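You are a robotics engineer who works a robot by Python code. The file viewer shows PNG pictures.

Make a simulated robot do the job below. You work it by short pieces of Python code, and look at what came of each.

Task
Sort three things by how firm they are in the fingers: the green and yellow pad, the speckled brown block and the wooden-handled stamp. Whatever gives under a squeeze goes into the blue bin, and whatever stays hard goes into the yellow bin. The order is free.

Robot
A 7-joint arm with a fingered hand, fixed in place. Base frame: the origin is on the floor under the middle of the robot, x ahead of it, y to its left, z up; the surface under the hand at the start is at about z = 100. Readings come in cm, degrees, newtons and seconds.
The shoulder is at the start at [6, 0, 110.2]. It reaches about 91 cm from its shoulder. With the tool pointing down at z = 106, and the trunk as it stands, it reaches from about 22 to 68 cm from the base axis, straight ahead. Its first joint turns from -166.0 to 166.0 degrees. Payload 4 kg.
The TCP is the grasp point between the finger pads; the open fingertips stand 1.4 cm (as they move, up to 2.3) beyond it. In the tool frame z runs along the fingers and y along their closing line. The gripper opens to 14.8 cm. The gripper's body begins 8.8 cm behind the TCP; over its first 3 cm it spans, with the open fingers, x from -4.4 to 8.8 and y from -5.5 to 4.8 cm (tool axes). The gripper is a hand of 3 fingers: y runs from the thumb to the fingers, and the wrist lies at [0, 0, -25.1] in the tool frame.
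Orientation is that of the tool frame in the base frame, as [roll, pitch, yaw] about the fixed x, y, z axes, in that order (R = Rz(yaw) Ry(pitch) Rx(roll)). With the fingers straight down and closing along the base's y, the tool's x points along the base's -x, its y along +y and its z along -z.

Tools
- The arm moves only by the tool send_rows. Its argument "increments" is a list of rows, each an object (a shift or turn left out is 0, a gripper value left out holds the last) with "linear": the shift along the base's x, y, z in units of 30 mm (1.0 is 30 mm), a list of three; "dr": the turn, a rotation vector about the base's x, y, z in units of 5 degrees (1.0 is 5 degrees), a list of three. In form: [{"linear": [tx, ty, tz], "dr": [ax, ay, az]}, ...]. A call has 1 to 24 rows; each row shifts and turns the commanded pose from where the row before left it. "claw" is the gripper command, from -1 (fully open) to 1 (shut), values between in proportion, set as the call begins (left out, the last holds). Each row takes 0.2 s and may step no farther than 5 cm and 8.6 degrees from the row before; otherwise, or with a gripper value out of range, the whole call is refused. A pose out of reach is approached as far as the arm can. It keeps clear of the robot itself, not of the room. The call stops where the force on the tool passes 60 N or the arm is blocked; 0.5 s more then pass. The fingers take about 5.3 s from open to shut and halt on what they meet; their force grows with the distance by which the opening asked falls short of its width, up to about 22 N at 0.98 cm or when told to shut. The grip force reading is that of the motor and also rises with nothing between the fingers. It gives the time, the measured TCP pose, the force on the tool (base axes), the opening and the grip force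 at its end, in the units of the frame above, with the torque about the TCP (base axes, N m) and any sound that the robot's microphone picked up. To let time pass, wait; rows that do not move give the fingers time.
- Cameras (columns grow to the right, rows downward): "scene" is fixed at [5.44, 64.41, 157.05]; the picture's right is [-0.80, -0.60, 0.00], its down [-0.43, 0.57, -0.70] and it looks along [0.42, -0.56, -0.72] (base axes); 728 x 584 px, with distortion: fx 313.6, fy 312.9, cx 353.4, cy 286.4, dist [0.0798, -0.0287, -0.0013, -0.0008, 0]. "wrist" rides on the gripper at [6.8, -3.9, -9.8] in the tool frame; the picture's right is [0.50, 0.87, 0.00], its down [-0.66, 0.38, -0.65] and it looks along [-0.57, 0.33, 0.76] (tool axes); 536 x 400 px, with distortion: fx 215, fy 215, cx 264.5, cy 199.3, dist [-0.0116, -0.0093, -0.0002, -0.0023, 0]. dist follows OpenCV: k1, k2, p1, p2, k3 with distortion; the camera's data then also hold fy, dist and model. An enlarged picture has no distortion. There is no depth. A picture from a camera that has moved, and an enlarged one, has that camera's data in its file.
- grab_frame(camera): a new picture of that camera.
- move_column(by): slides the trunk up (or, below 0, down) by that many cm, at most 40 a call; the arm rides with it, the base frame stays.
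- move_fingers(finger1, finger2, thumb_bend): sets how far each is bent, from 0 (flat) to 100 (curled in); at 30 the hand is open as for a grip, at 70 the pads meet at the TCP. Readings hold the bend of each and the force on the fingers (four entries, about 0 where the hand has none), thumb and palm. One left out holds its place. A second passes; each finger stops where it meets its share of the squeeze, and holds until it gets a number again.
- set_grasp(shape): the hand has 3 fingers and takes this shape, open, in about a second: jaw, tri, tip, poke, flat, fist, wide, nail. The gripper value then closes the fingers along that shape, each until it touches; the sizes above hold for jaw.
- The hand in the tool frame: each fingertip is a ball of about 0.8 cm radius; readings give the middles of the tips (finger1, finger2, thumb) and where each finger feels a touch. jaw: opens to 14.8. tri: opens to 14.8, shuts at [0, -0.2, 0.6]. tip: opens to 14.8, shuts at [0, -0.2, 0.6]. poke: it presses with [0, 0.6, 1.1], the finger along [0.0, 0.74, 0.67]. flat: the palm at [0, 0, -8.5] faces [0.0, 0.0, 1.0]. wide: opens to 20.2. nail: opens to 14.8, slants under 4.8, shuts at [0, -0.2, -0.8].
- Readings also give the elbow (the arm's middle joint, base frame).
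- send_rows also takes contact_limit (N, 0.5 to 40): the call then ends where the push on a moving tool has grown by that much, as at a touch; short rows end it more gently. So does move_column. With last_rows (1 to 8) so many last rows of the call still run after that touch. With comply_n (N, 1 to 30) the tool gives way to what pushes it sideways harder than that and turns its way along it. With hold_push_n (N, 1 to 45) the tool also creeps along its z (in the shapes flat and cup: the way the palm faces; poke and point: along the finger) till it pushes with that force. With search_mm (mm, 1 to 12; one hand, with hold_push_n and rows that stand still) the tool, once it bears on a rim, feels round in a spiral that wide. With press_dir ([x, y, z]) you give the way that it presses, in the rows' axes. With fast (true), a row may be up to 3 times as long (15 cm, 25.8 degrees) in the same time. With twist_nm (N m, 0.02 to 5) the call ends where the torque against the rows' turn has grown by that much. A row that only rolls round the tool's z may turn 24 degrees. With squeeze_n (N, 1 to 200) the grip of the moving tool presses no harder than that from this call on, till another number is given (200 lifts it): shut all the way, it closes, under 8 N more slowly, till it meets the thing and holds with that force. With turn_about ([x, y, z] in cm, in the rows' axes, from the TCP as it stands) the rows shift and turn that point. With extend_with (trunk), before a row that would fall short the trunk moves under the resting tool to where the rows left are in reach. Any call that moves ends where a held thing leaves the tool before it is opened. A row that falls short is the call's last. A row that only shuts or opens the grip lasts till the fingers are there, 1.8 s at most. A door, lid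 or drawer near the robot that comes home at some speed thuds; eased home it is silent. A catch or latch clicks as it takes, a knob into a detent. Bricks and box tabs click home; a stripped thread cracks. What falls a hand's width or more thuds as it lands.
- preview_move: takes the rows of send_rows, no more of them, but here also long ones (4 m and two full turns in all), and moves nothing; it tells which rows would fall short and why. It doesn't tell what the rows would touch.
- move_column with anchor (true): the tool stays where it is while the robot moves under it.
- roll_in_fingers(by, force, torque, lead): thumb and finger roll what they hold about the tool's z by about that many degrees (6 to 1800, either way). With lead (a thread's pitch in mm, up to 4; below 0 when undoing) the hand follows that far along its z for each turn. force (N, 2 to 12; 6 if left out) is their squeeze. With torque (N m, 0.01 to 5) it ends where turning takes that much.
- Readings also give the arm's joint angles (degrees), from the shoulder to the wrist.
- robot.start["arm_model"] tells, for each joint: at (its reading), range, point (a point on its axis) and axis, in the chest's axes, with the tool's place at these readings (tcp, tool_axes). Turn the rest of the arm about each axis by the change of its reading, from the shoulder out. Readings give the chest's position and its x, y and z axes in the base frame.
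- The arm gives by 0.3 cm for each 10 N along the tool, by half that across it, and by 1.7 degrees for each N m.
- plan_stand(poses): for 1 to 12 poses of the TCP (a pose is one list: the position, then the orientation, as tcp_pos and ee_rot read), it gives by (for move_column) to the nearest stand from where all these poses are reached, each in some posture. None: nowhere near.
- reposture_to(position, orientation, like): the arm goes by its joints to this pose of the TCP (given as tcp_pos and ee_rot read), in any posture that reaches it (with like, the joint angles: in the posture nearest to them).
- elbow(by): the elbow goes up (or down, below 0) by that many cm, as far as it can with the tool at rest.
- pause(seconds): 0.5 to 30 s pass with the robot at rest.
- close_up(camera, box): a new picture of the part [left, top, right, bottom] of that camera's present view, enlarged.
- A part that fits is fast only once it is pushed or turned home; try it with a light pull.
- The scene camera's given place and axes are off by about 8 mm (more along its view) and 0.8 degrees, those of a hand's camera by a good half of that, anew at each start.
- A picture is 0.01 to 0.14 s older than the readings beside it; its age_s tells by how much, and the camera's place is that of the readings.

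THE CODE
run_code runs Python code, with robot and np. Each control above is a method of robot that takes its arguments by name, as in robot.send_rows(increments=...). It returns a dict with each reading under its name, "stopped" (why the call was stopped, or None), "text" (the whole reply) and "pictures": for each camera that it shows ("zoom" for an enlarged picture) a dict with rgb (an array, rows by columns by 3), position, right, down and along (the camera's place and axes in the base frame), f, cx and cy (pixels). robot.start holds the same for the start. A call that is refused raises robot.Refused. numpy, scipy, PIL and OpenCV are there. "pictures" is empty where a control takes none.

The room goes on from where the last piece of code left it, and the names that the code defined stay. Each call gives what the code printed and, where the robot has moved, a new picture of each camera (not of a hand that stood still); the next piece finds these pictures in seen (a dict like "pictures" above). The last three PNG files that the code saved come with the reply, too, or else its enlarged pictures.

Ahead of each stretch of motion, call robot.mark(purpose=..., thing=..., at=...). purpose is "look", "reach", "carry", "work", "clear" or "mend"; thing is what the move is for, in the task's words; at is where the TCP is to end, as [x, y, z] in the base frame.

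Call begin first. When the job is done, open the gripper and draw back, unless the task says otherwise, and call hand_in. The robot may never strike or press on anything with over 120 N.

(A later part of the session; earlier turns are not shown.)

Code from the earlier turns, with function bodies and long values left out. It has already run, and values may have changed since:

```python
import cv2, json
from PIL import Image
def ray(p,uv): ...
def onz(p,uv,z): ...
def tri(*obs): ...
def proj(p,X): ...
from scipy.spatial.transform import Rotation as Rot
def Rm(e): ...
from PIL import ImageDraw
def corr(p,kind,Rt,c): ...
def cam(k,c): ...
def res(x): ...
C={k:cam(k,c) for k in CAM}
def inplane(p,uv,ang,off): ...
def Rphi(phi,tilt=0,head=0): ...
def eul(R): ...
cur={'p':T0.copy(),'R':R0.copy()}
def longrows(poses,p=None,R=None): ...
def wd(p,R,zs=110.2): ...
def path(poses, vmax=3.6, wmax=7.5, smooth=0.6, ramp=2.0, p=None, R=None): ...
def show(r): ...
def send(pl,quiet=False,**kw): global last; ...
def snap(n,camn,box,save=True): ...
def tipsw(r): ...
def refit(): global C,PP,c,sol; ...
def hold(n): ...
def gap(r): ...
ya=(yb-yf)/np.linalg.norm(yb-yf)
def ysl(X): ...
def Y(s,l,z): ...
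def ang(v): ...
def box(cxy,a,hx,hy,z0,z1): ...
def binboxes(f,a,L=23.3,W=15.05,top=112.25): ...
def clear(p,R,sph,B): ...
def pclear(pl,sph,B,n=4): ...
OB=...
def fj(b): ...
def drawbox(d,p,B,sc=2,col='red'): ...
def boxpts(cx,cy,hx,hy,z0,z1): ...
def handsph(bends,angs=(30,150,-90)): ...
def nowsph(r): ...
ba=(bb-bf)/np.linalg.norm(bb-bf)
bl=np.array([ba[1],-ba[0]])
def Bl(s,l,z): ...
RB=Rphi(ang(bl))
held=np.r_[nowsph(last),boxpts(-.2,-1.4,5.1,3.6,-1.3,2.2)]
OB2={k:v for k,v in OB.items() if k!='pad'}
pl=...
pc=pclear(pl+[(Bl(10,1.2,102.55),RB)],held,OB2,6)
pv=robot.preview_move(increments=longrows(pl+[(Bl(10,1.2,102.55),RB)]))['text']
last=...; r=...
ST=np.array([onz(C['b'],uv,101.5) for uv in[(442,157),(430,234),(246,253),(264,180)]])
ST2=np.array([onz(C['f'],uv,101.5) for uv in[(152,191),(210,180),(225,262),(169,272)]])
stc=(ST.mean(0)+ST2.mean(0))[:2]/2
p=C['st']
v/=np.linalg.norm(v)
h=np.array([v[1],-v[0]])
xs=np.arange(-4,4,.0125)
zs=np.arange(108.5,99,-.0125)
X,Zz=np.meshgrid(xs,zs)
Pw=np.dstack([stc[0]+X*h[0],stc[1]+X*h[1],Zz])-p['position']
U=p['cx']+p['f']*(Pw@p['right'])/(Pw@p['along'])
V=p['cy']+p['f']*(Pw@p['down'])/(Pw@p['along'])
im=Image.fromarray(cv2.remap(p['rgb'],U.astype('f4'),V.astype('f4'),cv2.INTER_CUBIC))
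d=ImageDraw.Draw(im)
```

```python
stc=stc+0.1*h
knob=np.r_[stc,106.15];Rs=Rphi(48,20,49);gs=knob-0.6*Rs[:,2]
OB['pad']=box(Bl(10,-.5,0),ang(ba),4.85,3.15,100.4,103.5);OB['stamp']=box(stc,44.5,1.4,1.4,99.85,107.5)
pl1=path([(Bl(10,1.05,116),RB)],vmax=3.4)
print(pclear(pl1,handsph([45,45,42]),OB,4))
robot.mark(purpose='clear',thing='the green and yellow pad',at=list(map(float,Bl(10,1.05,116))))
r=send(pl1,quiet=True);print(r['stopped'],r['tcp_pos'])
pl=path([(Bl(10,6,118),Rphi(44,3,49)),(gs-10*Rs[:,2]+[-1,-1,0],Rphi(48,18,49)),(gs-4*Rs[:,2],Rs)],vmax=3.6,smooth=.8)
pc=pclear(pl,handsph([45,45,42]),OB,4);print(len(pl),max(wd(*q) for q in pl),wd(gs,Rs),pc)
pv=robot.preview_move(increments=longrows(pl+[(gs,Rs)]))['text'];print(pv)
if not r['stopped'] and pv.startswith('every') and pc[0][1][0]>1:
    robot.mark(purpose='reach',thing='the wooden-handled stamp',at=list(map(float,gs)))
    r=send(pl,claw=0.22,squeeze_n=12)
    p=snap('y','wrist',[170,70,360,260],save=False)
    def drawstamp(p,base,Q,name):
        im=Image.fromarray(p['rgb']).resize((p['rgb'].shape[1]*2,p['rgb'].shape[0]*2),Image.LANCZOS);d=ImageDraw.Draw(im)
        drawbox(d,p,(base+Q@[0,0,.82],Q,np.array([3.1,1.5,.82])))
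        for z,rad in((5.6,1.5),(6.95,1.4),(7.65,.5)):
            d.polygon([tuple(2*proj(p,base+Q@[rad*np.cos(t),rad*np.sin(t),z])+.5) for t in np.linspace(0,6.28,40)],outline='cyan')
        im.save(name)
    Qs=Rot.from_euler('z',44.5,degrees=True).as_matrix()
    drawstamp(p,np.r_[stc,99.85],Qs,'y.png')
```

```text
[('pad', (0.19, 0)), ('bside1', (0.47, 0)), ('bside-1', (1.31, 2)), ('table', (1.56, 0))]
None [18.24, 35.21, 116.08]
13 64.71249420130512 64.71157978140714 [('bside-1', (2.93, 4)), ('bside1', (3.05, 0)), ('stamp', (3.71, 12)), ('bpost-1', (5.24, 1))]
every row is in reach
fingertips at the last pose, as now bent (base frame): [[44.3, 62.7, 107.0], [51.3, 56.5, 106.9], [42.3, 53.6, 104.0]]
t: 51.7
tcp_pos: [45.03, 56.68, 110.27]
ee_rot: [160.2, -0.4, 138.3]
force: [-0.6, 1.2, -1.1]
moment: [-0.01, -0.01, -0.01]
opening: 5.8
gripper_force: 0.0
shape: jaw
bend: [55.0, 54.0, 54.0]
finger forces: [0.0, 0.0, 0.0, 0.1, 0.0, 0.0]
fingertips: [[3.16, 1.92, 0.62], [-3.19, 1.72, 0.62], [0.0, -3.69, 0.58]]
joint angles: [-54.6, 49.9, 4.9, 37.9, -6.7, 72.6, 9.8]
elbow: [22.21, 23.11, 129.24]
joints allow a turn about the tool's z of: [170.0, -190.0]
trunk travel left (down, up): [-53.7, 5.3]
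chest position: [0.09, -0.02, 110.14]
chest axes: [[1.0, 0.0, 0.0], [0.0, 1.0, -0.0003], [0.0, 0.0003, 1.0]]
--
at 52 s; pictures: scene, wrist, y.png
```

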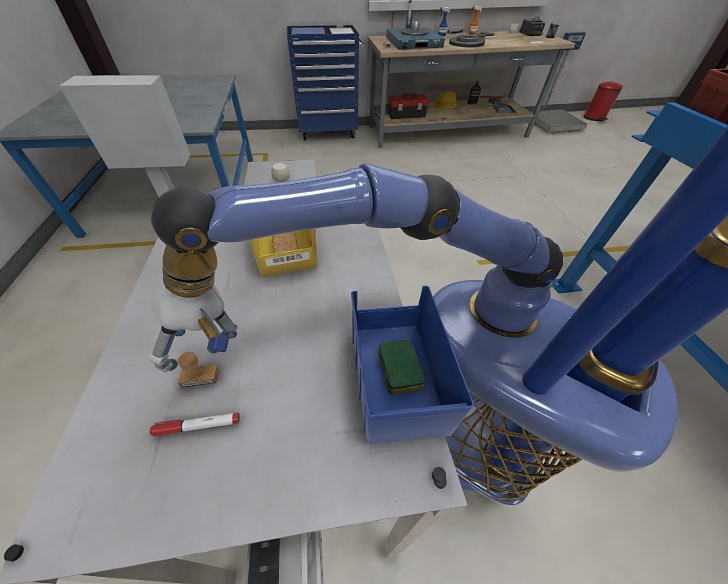

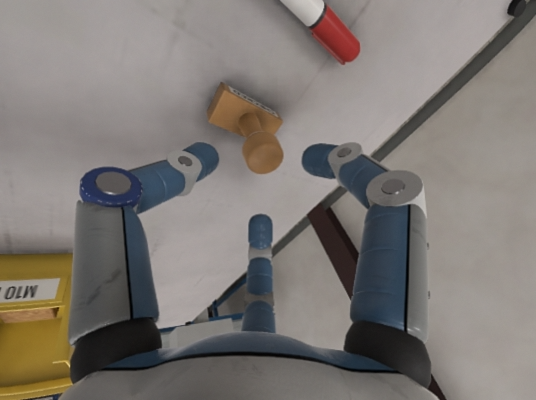

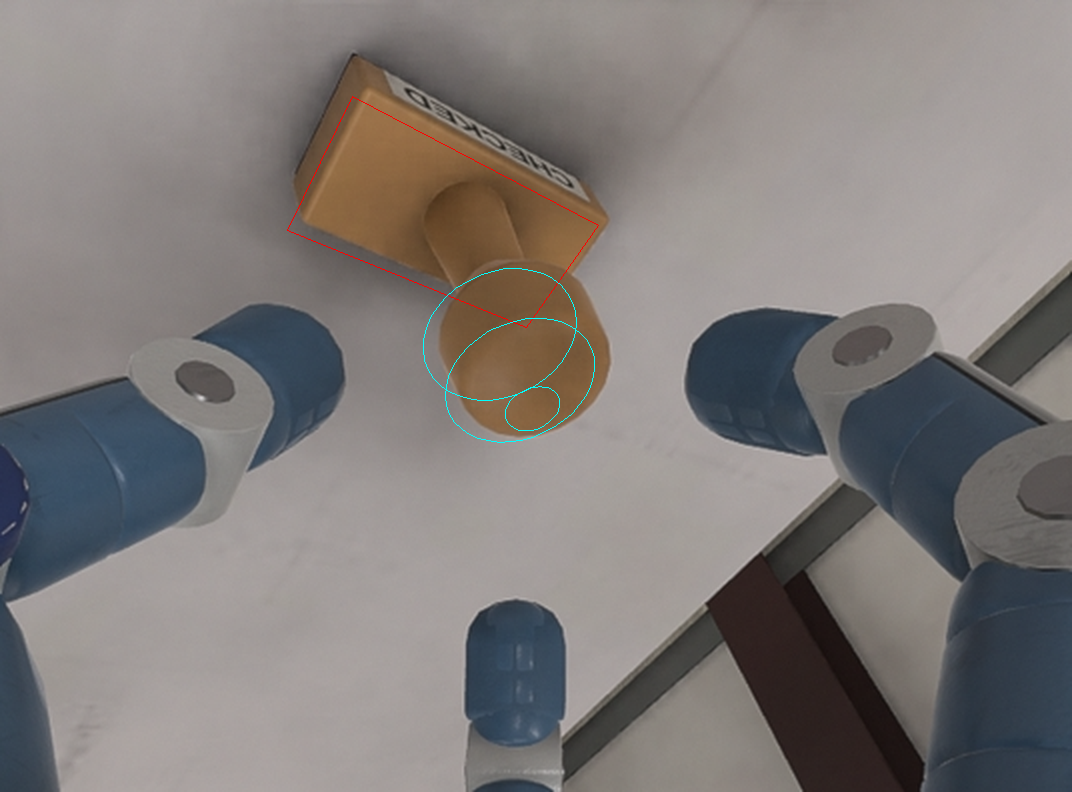

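```python
X=np.array([onz(C['y'],(np.array(uv)-.5)/2,101.5) for uv in[(371,87),(609,219),(302,221)]]);c2=(X[1]+X[2])[:2]/2;print(X,c2,stc,ang(X[1]-X[0]))
stc=0.85*c2+0.15*stc
off=np.array(last['tcp_pos'])-cur['p'];print(off)
knob=np.r_[stc,106.0];gs=knob-0.6*Rs[:,2]
robot.mark(purpose='reach',thing='the wooden-handled stamp',at=list(map(float,gs)))
r=send(path([(gs-off,Rs)],vmax=2.0),contact_limit=5,quiet=True);print(r['stopped'],r['tcp_pos'],gs,r['finger forces'])
snap('s0','wrist',[170,90,360,280])
if not r['stopped']:
    robot.mark(purpose='work',thing='the wooden-handled stamp',at=list(map(float,gs)))
    r=send(hold(1),claw=1,squeeze_n=3)
    snap('s3','wrist',[170,90,360,280])
```

```text
[[ 42.79  57.02 101.5 ]
 [ 47.19  61.25 101.5 ]
 [ 44.85  54.85 101.5 ]] [46.02 58.05] [46.11 57.73] 43.828576120668565
[-0.04  0.13 -0.2 ]
None [45.85, 57.85, 106.57] [ 45.9   57.84 106.56] [0.1, 0.0, 0.1, 0.0, 0.1, 0.0]
t: 55.8
tcp_pos: [45.87, 57.87, 106.58]
ee_rot: [160.2, -0.4, 138.2]
force: [0.3, 0.8, -0.4]
mean force: [0.06, -0.02, 0.0]
moment: [0.01, -0.03, -0.02]
opening: 2.65
gripper_force: 3.3
shape: jaw
bend: [63.0, 64.0, 62.0]
finger forces: [2.2, 2.4, 0.0, 0.1, 2.7, 0.0]
fingertips: [[1.83, 1.08, 0.53], [-1.66, 0.9, 0.58], [-0.02, -2.17, 0.63]]
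touch: [[1.27, 0.79, 0.52], [-1.09, 0.68, 0.62], [0.04, -1.64, 0.54]]
joint angles: [-54.7, 53.7, 4.8, 37.4, -6.9, 69.3, 10.0]
elbow: [22.63, 24.01, 127.03]
joints allow a turn about the tool's z of: [170.0, -190.0]
trunk travel left (down, up): [-53.7, 5.3]
chest position: [0.1, -0.02, 110.14]
chest axes: [[1.0, 0.0, -0.0001], [0.0, 1.0, -0.0003], [0.0001, 0.0003, 1.0]]
--
at 56 s; pictures: scene, wrist, z_s0.png, z_s3.png
```

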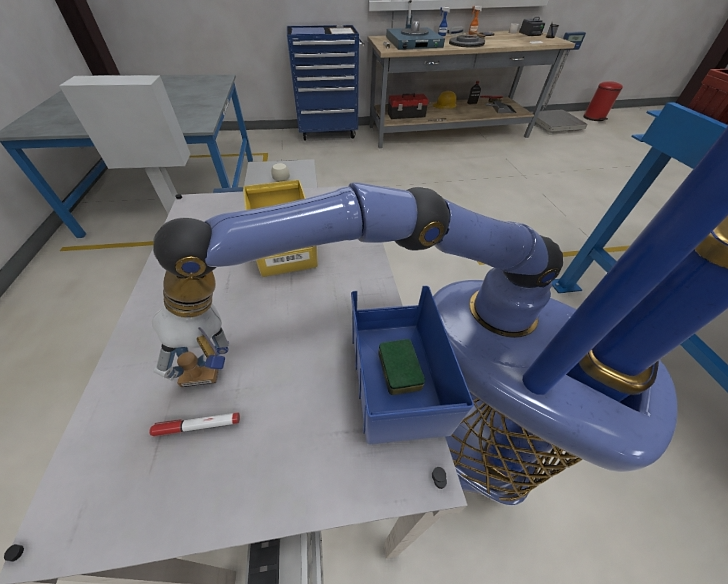

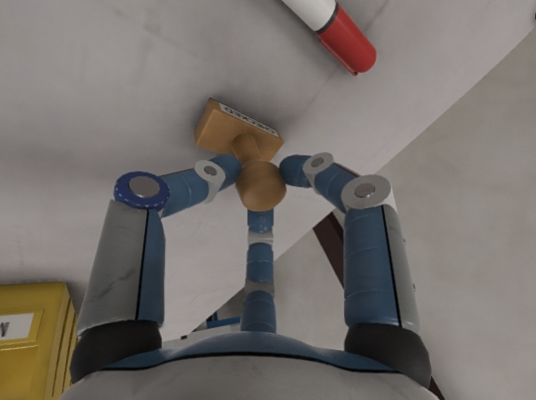

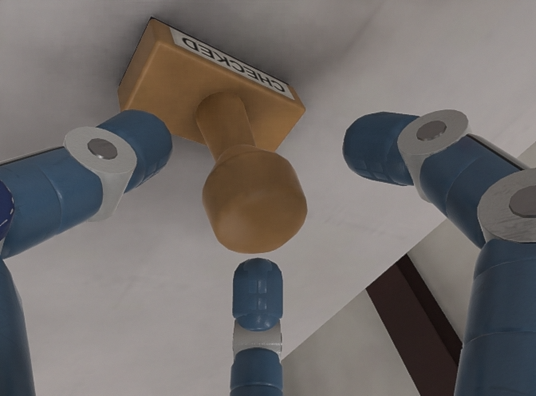

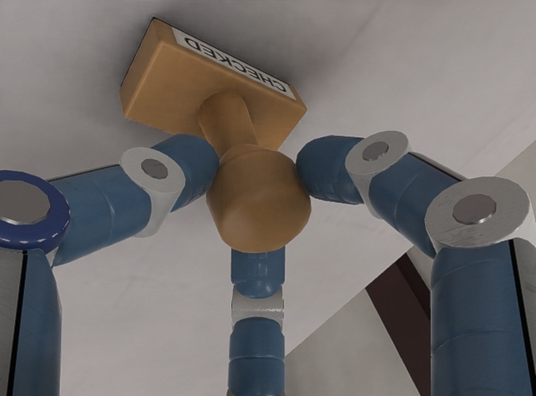

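```python
r=send(hold(4),claw=1,squeeze_n=12)
snap('s12','wrist',[170,90,360,280]);
```

```text
t: 56.7
tcp_pos: [45.86, 57.87, 106.58]
ee_rot: [160.2, -0.4, 138.2]
force: [-0.2, -0.7, -0.2]
mean force: [0.01, 0.11, 0.0]
moment: [-0.01, -0.02, 0.03]
opening: 2.64
gripper_force: 8.5
shape: jaw
bend: [63.0, 65.0, 62.0]
finger forces: [6.9, 6.9, 0.0, 0.0, 7.3, 0.0]
fingertips: [[1.78, 0.99, 0.51], [-1.55, 0.86, 0.58], [-0.03, -2.11, 0.53]]
touch: [[1.3, 0.81, 0.43], [-0.98, 0.54, 0.56], [0.09, -1.56, 0.39]]
joint angles: [-54.7, 53.7, 4.8, 37.4, -6.9, 69.3, 10.0]
elbow: [22.63, 24.01, 127.03]
joints allow a turn about the tool's z of: [170.0, -190.0]
trunk travel left (down, up): [-53.7, 5.3]
chest position: [0.1, -0.02, 110.14]
chest axes: [[1.0, 0.0, -0.0001], [0.0, 1.0, -0.0002], [0.0001, 0.0002, 1.0]]
--
at 57 s; pictures: scene, wrist, z_s12.png
```

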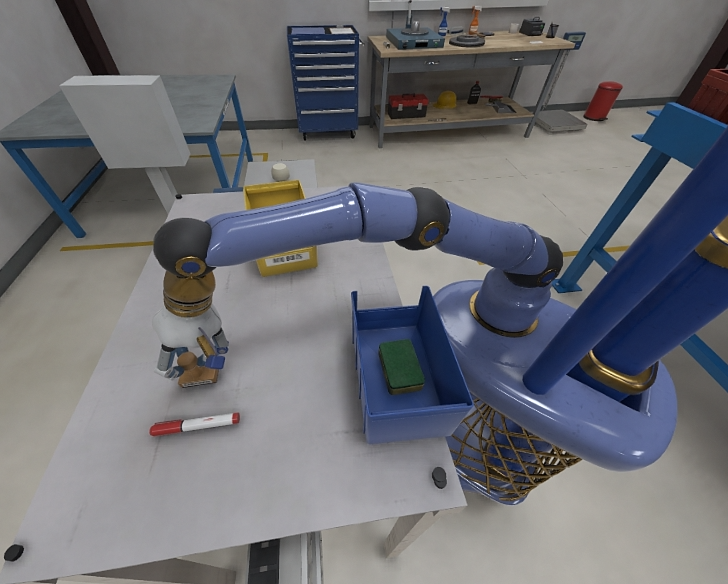

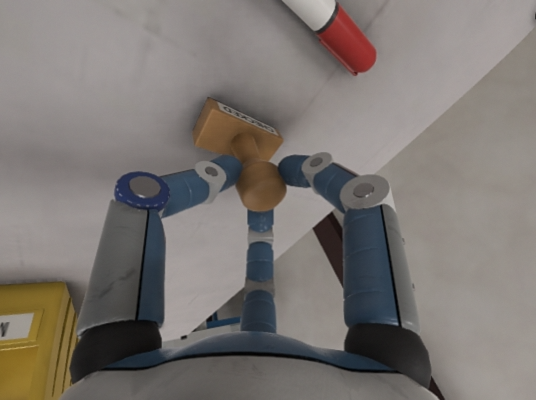

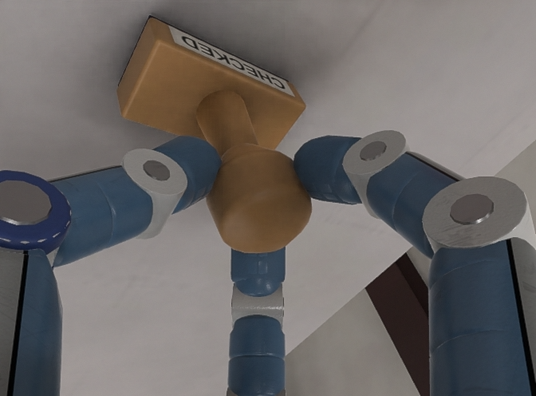

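```python
print([ysl(onz(C['v'],uv,102.95)) for uv in[(370,231),(455,221)]])
Rg=Rm(last['ee_rot']);pg=np.array(last['tcp_pos']);Qs=Rot.from_euler('z',43.8,degrees=True).as_matrix()
base_t=Rg.T@(np.r_[stc,99.85]-pg);Q_t=Rg.T@Qs
bp=boxpts(0,0,3.1,1.5,0,1.65);bp[:,:3]=bp[:,:3]@Q_t.T+base_t
Rz=lambda a:Rot.from_euler('z',a,degrees=True).as_matrix()
Rf=Rz(ang(ya)-43.8)@Rs;gf=Y(18.4,0,100.42)-Rf@base_t;print(gf,ysl(gf),wd(gf,Rf))
robot.mark(purpose='carry',thing='the wooden-handled stamp',at=list(map(float,gf)))
r=send(path([(cur['p']-4*Rs[:,2],Rs)],vmax=2.0))
p=snap('s13','wrist',[170,90,360,280],save=False)
Rn=Rm(r['ee_rot']);drawstamp(p,np.array(r['tcp_pos'])+Rn@base_t,Rn@Q_t,'y.png')
held=np.r_[nowsph(last),bp]
OB2={k:v for k,v in OB.items() if k!='stamp'}
pl=path([([47,47,120],Rz(-18)@Rs),(Y(6,1.5,121.5),Rz(-72)@Rs),(gf+np.r_[-1.5*ya,7],Rf),(gf+[0,0,3.6],Rf)],vmax=2.8,wmax=7,smooth=.8)
pc=pclear(pl+[(gf,Rf)],held,OB2,8);print(len(pl),max(wd(*q) for q in pl),pc)
print(sorted([(round(v,2),k) for k,v in clear(gf,Rf,handsph([56,56,56]),OB2).items()])[:5])
pv=robot.preview_move(increments=longrows(pl+[(gf,Rf)]))['text'];print(pv)
```

```text
[array([ 14.78,   2.49, 102.95]), array([ 14.36,  -3.54, 102.95])]
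[ 67.5   15.97 107.15] [ 18.16   0.03 107.15] 61.475697172692556
t: 57.8
tcp_pos: [45.01, 56.85, 110.37]
ee_rot: [160.2, -0.4, 138.3]
force: [-0.3, -0.1, 0.1]
moment: [0.0, 0.0, 0.0]
opening: 2.64
gripper_force: 8.6
shape: jaw
bend: [63.0, 65.0, 62.0]
finger forces: [6.8, 6.9, 0.0, 0.0, 7.3, 0.1]
fingertips: [[1.78, 0.99, 0.51], [-1.55, 0.86, 0.58], [-0.03, -2.11, 0.53]]
touch: [[1.29, 0.78, 0.53], [-1.02, 0.61, 0.62], [0.08, -1.62, 0.36]]
joint angles: [-54.7, 50.2, 4.9, 37.3, -6.8, 72.8, 9.9]
elbow: [22.13, 23.47, 129.04]
joints allow a turn about the tool's z of: [170.0, -190.0]
trunk travel left (down, up): [-53.7, 5.3]
chest position: [0.1, -0.03, 110.14]
chest axes: [[1.0, 0.0, -0.0001], [0.0, 1.0, -0.0002], [0.0001, 0.0002, 1.0]]
--
22 64.68559597256284 [('table', (0.56, 22)), ('blk', (0.67, 22)), ('yback', (1.0, 22)), ('yledge', (1.07, 22)), ('yside1', (1.56, 22)), ('yside-1', (1.69, 22)), ('ypost1', (1.92, 10)), ('ypost-1', (6.96, 14))]
[(0.36, 'yledge'), (0.92, 'yside1'), (0.97, 'yside-1'), (1.28, 'yback'), (1.62, 'blk')]
every row is in reach
fingertips at the last pose, as now bent (base frame): [[69.4, 16.9, 106.9], [67.5, 14.2, 106.8], [66.0, 17.0, 105.8]]
at 58 s; pictures: scene, wrist, y.png
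```

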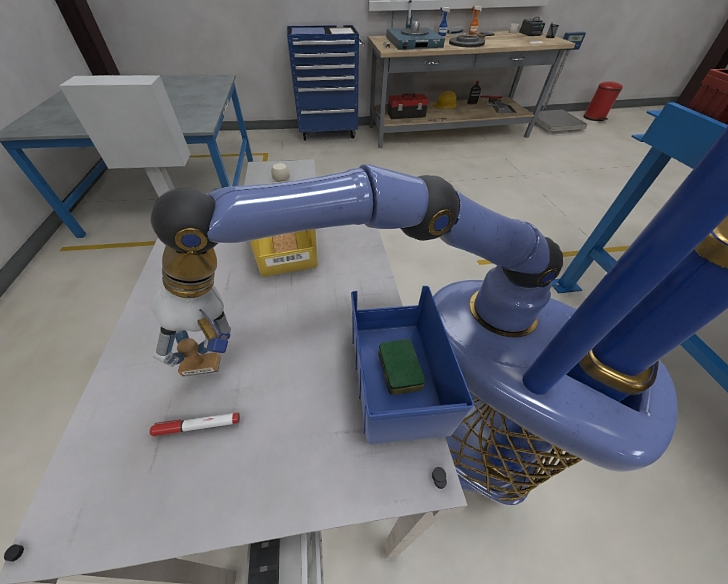

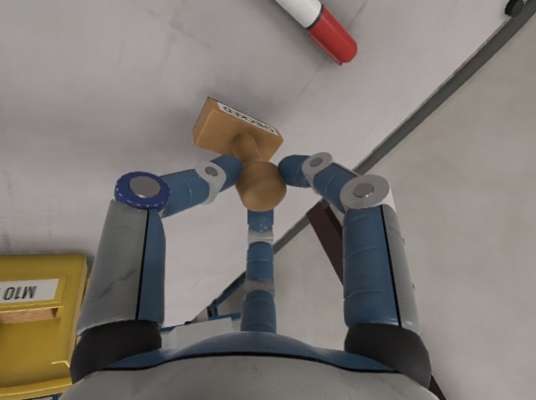

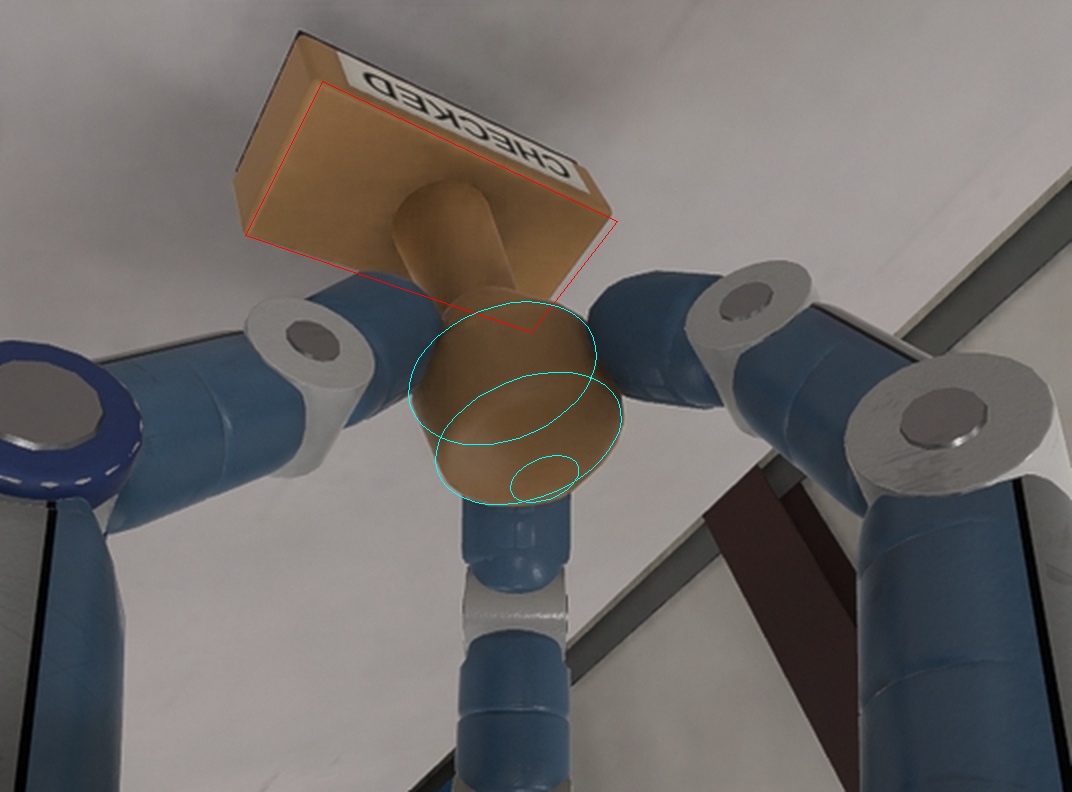

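```python
r=send(pl)
p=snap('z','wrist',[90,20,400,260],save=False)
Rn=Rm(r['ee_rot']);bn=np.array(r['tcp_pos'])+Rn@base_t;print(ysl(bn))
im=Image.fromarray(p['rgb']).resize((1072,792),Image.LANCZOS);d=ImageDraw.Draw(im)
drawbox(d,p,(bn+[0,0,.82],Rn@Q_t,np.array([3.1,1.5,.82])));drawbox(d,p,(np.r_[bn[:2],100.42],Rn@Q_t,np.array([3.1,1.5,0])),col='cyan');drawbox(d,p,OB['blk'],col='white');im.save('z.png')
snap('zz','scene',[215,165,345,300]);
```

```text
t: 62.7
tcp_pos: [67.44, 15.95, 110.53]
ee_rot: [160.0, -0.1, 56.7]
force: [0.0, 0.0, -0.6]
moment: [0.0, -0.03, 0.05]
opening: 2.58
gripper_force: 8.6
shape: jaw
bend: [63.0, 65.0, 62.0]
finger forces: [6.7, 7.4, 0.0, 0.1, 7.2, 0.1]
fingertips: [[1.78, 0.99, 0.51], [-1.55, 0.86, 0.58], [-0.03, -2.11, 0.53]]
touch: [[1.31, 0.77, 0.49], [-0.97, 0.59, 0.67], [0.0, -1.6, 0.43]]
joint angles: [-27.9, 43.5, -15.8, 50.6, -4.7, 74.1, 51.6]
elbow: [29.18, 11.06, 132.34]
joints allow a turn about the tool's z of: [130.0, -240.0]
trunk travel left (down, up): [-53.7, 5.3]
chest position: [0.11, -0.04, 110.14]
chest axes: [[1.0, 0.0, -0.0002], [0.0, 1.0, -0.0001], [0.0002, 0.0001, 1.0]]
--
[ 18.36  -0.08 103.8 ]
at 63 s; pictures: scene, wrist, z.png, z_zz.png
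```

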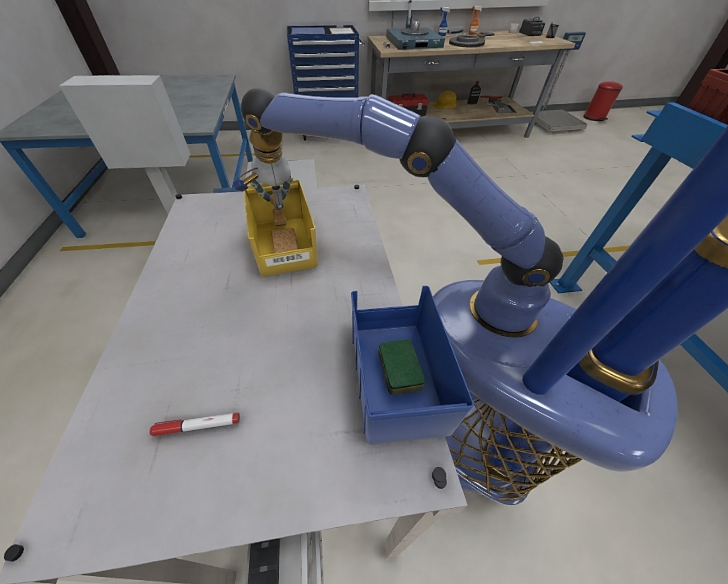

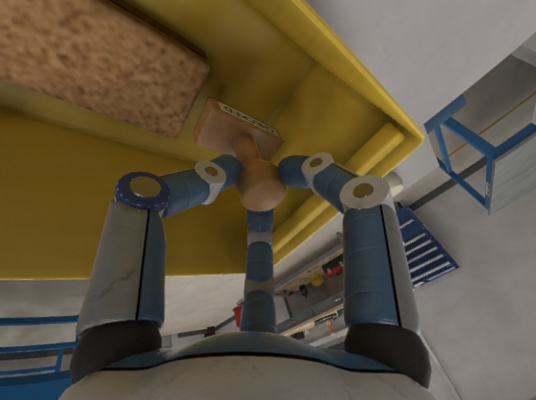

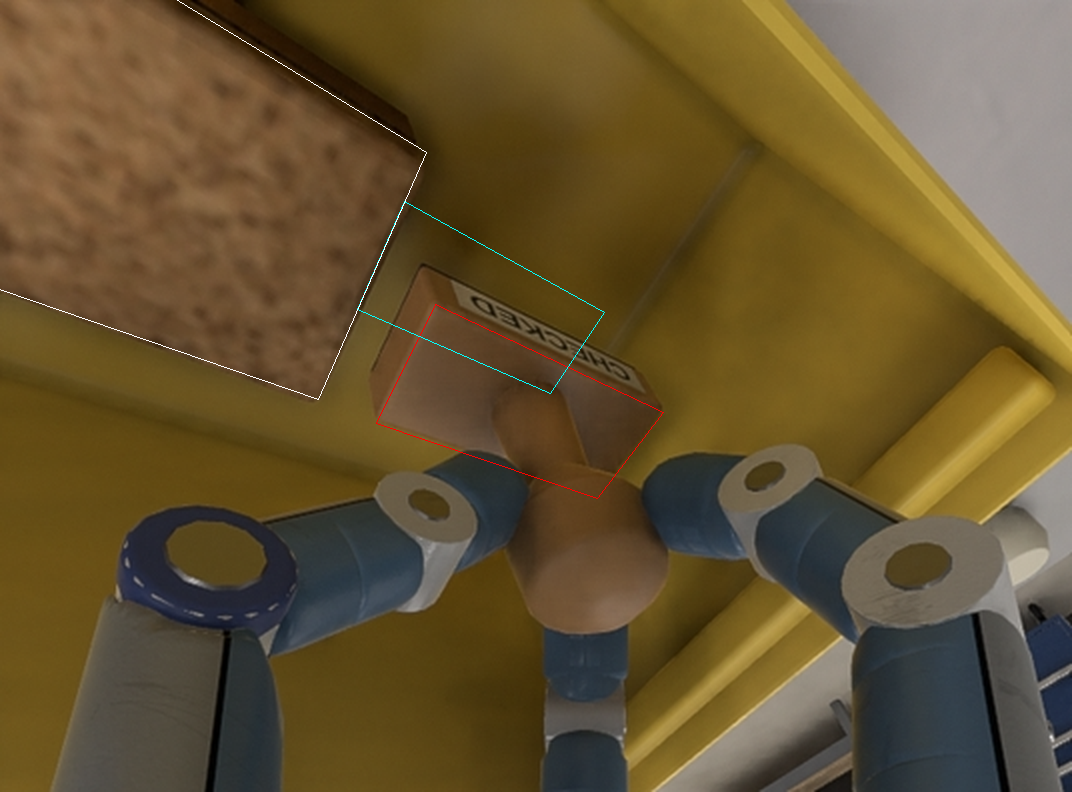

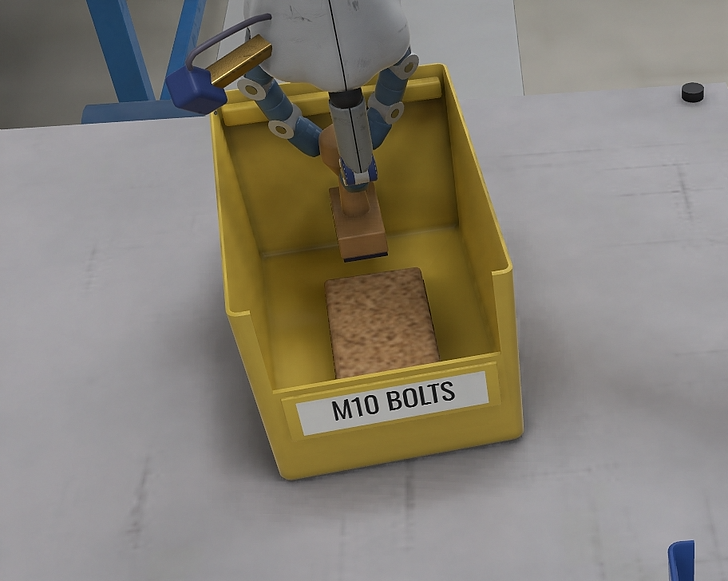

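```python
r=send([(gf+[0,0,z],Rf) for z in(2.4,1.4,.8,.4,.15,-.05)],contact_limit=2.5,quiet=True);print(r['stopped'],r['tcp_pos'],r['force'],r['finger forces'],r.get('touch'))
bn=np.array(r['tcp_pos'])+Rm(r['ee_rot'])@base_t;print(ysl(bn))
if bn[2]<100.75:
    robot.mark(purpose='clear',thing='the wooden-handled stamp',at=list(map(float,Y(2,0,125))))
    r=send(hold(1),claw=0.38)
    snap('z2','wrist',[90,20,400,260])
```

```text
None [67.45, 15.98, 106.88] [-0.1, -0.2, 0.6] [7.3, 7.4, 0.1, 0.0, 8.0, 0.1] [[1.28, 0.74, 0.43], [-1.05, 0.63, 0.65], [0.03, -1.62, 0.5]]
[ 18.36  -0.05 100.15]
t: 66.1
tcp_pos: [67.46, 15.97, 106.87]
ee_rot: [159.9, -0.1, 56.7]
force: [0.7, 0.1, 1.3]
mean force: [-0.04, 0.16, 0.26]
moment: [-0.03, -0.01, -0.01]
opening: 4.52
gripper_force: 0.0
shape: jaw
bend: [58.0, 57.0, 58.0]
finger forces: [0.1, 0.1, 0.0, 0.0, 0.0, 0.0]
fingertips: [[2.55, 1.58, 0.59], [-2.67, 1.44, 0.65], [0.05, -3.03, 0.53]]
joint angles: [-28.7, 43.6, -15.9, 56.9, -5.0, 68.0, 52.9]
elbow: [29.01, 11.49, 131.88]
joints allow a turn about the tool's z of: [130.0, -240.0]
trunk travel left (down, up): [-53.7, 5.3]
chest position: [0.1, -0.04, 110.14]
chest axes: [[1.0, 0.0, -0.0001], [0.0, 1.0, -0.0001], [0.0001, 0.0001, 1.0]]
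--
at 66 s; pictures: scene, wrist, z_z2.png
```

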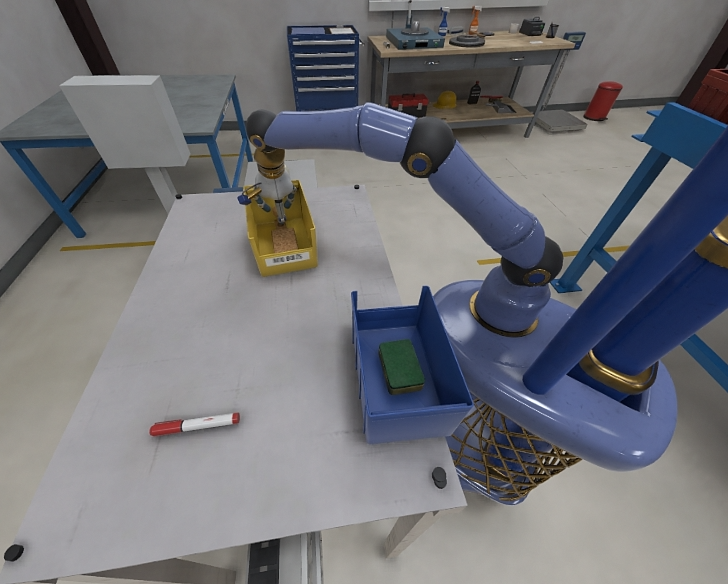

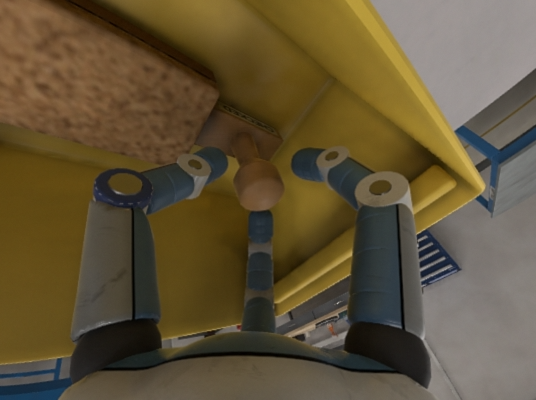

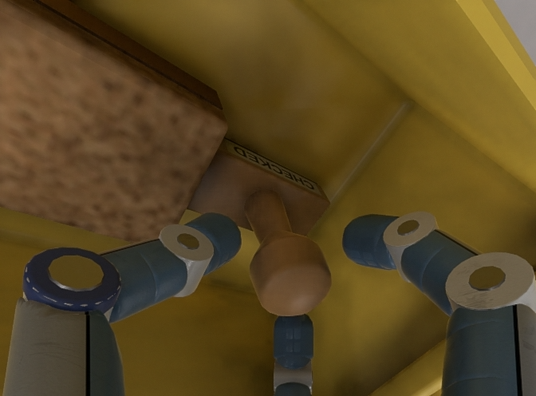

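```python
OB['stamp']=box(Y(18.36,0,0),ang(ya),1.25,1.25,99.85,107.6)
pl1=path([(cur['p']+np.r_[-2.6*ya,10],Rf)],vmax=3.2);print(pclear(pl1,nowsph(last),OB,4),max(wd(*q) for q in pl1))
end=np.array([46,27,128.]);Re=Rphi(-20,8,-20)
robot.mark(purpose='clear',thing='the wooden-handled stamp',at=list(map(float,end)))
r=send(pl1,quiet=True);print(r['stopped'],r['tcp_pos'])
pl=path([(cur['p']+np.r_[-6*ya,5.5],Rphi(-31,18,-30)),(end,Re)],vmax=3.6,smooth=1);pc=pclear(pl,handsph([48,48,48]),OB,3);print(pc,max(wd(*q) for q in pl))
if not r['stopped'] and pc[0][1][0]>1:
    r=send(pl,claw=-1)
snap('f1','scene',[225,165,345,285]);snap('f2','scene',[330,275,490,455]);snap('f3','scene',[140,335,260,445]);
```

```text
[('stamp', (0.36, 0)), ('yledge', (0.67, 0)), ('yside-1', (1.07, 0)), ('yside1', (1.2, 0))] 64.31437656328653
None [65.61, 17.57, 116.92]
[('yside1', (4.99, 0)), ('yside-1', (5.15, 0)), ('yledge', (5.89, 0))] 64.58736839708905
t: 70.0
tcp_pos: [45.94, 27.15, 127.83]
ee_rot: [172.0, 0.0, 70.2]
force: [0.3, 0.0, -0.4]
moment: [0.02, 0.0, 0.0]
opening: 14.67
gripper_force: 0.0
shape: jaw
bend: [30.0, 30.0, 30.0]
finger forces: [0.0, 0.1, 0.1, 0.0, 0.0, 0.0]
fingertips: [[7.09, 4.11, 0.6], [-7.14, 4.09, 0.61], [-0.06, -8.25, 0.62]]
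joint angles: [-42.9, 23.1, -9.5, 50.2, -2.8, 102.4, 53.4]
elbow: [18.7, 10.87, 139.64]
joints allow a turn about the tool's z of: [130.0, -230.0]
trunk travel left (down, up): [-53.7, 5.3]
chest position: [0.09, -0.05, 110.14]
chest axes: [[1.0, 0.0, 0.0001], [0.0, 1.0, 0.0], [-0.0001, 0.0, 1.0]]
--
at 70 s; pictures: scene, wrist, z_f1.png, z_f2.png, z_f3.png
```

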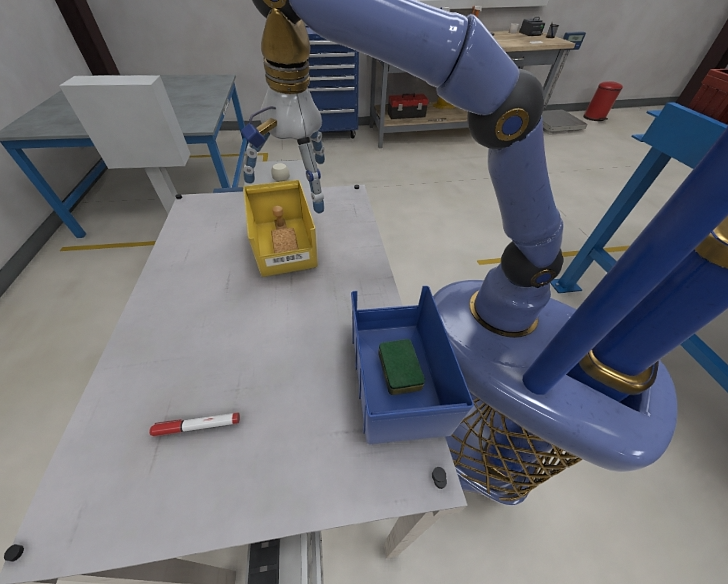

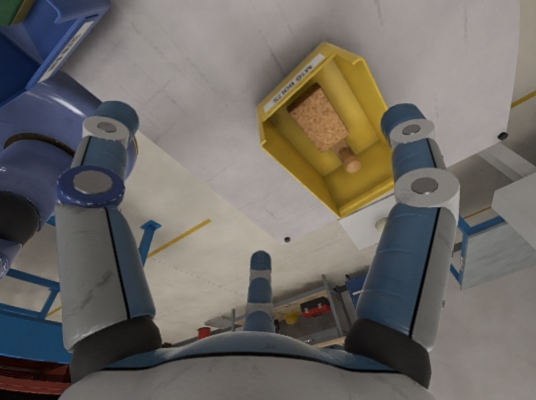

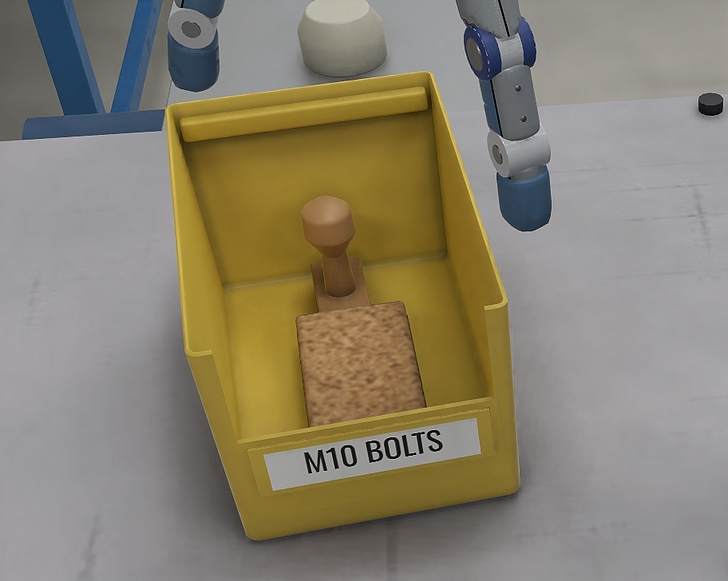

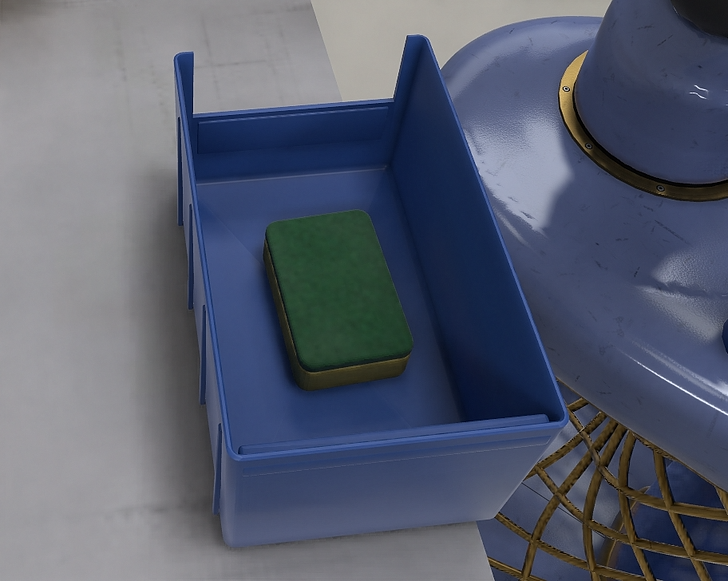

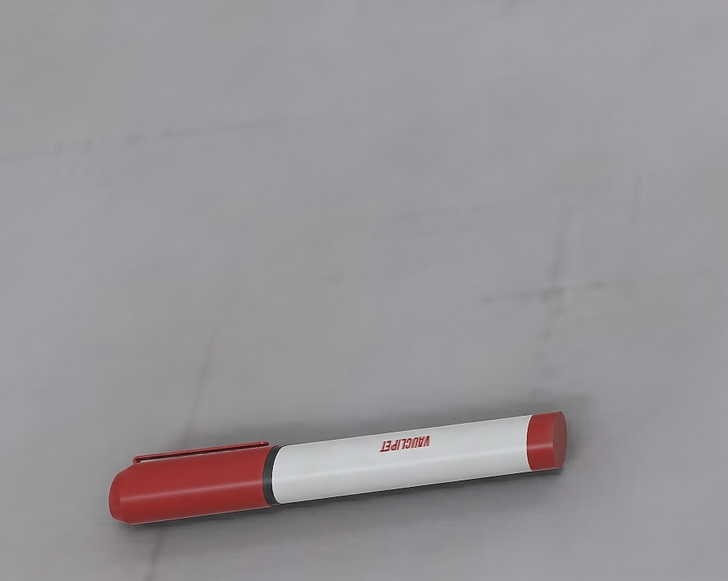

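Request:
hand_in()

```text
Handed in.
```

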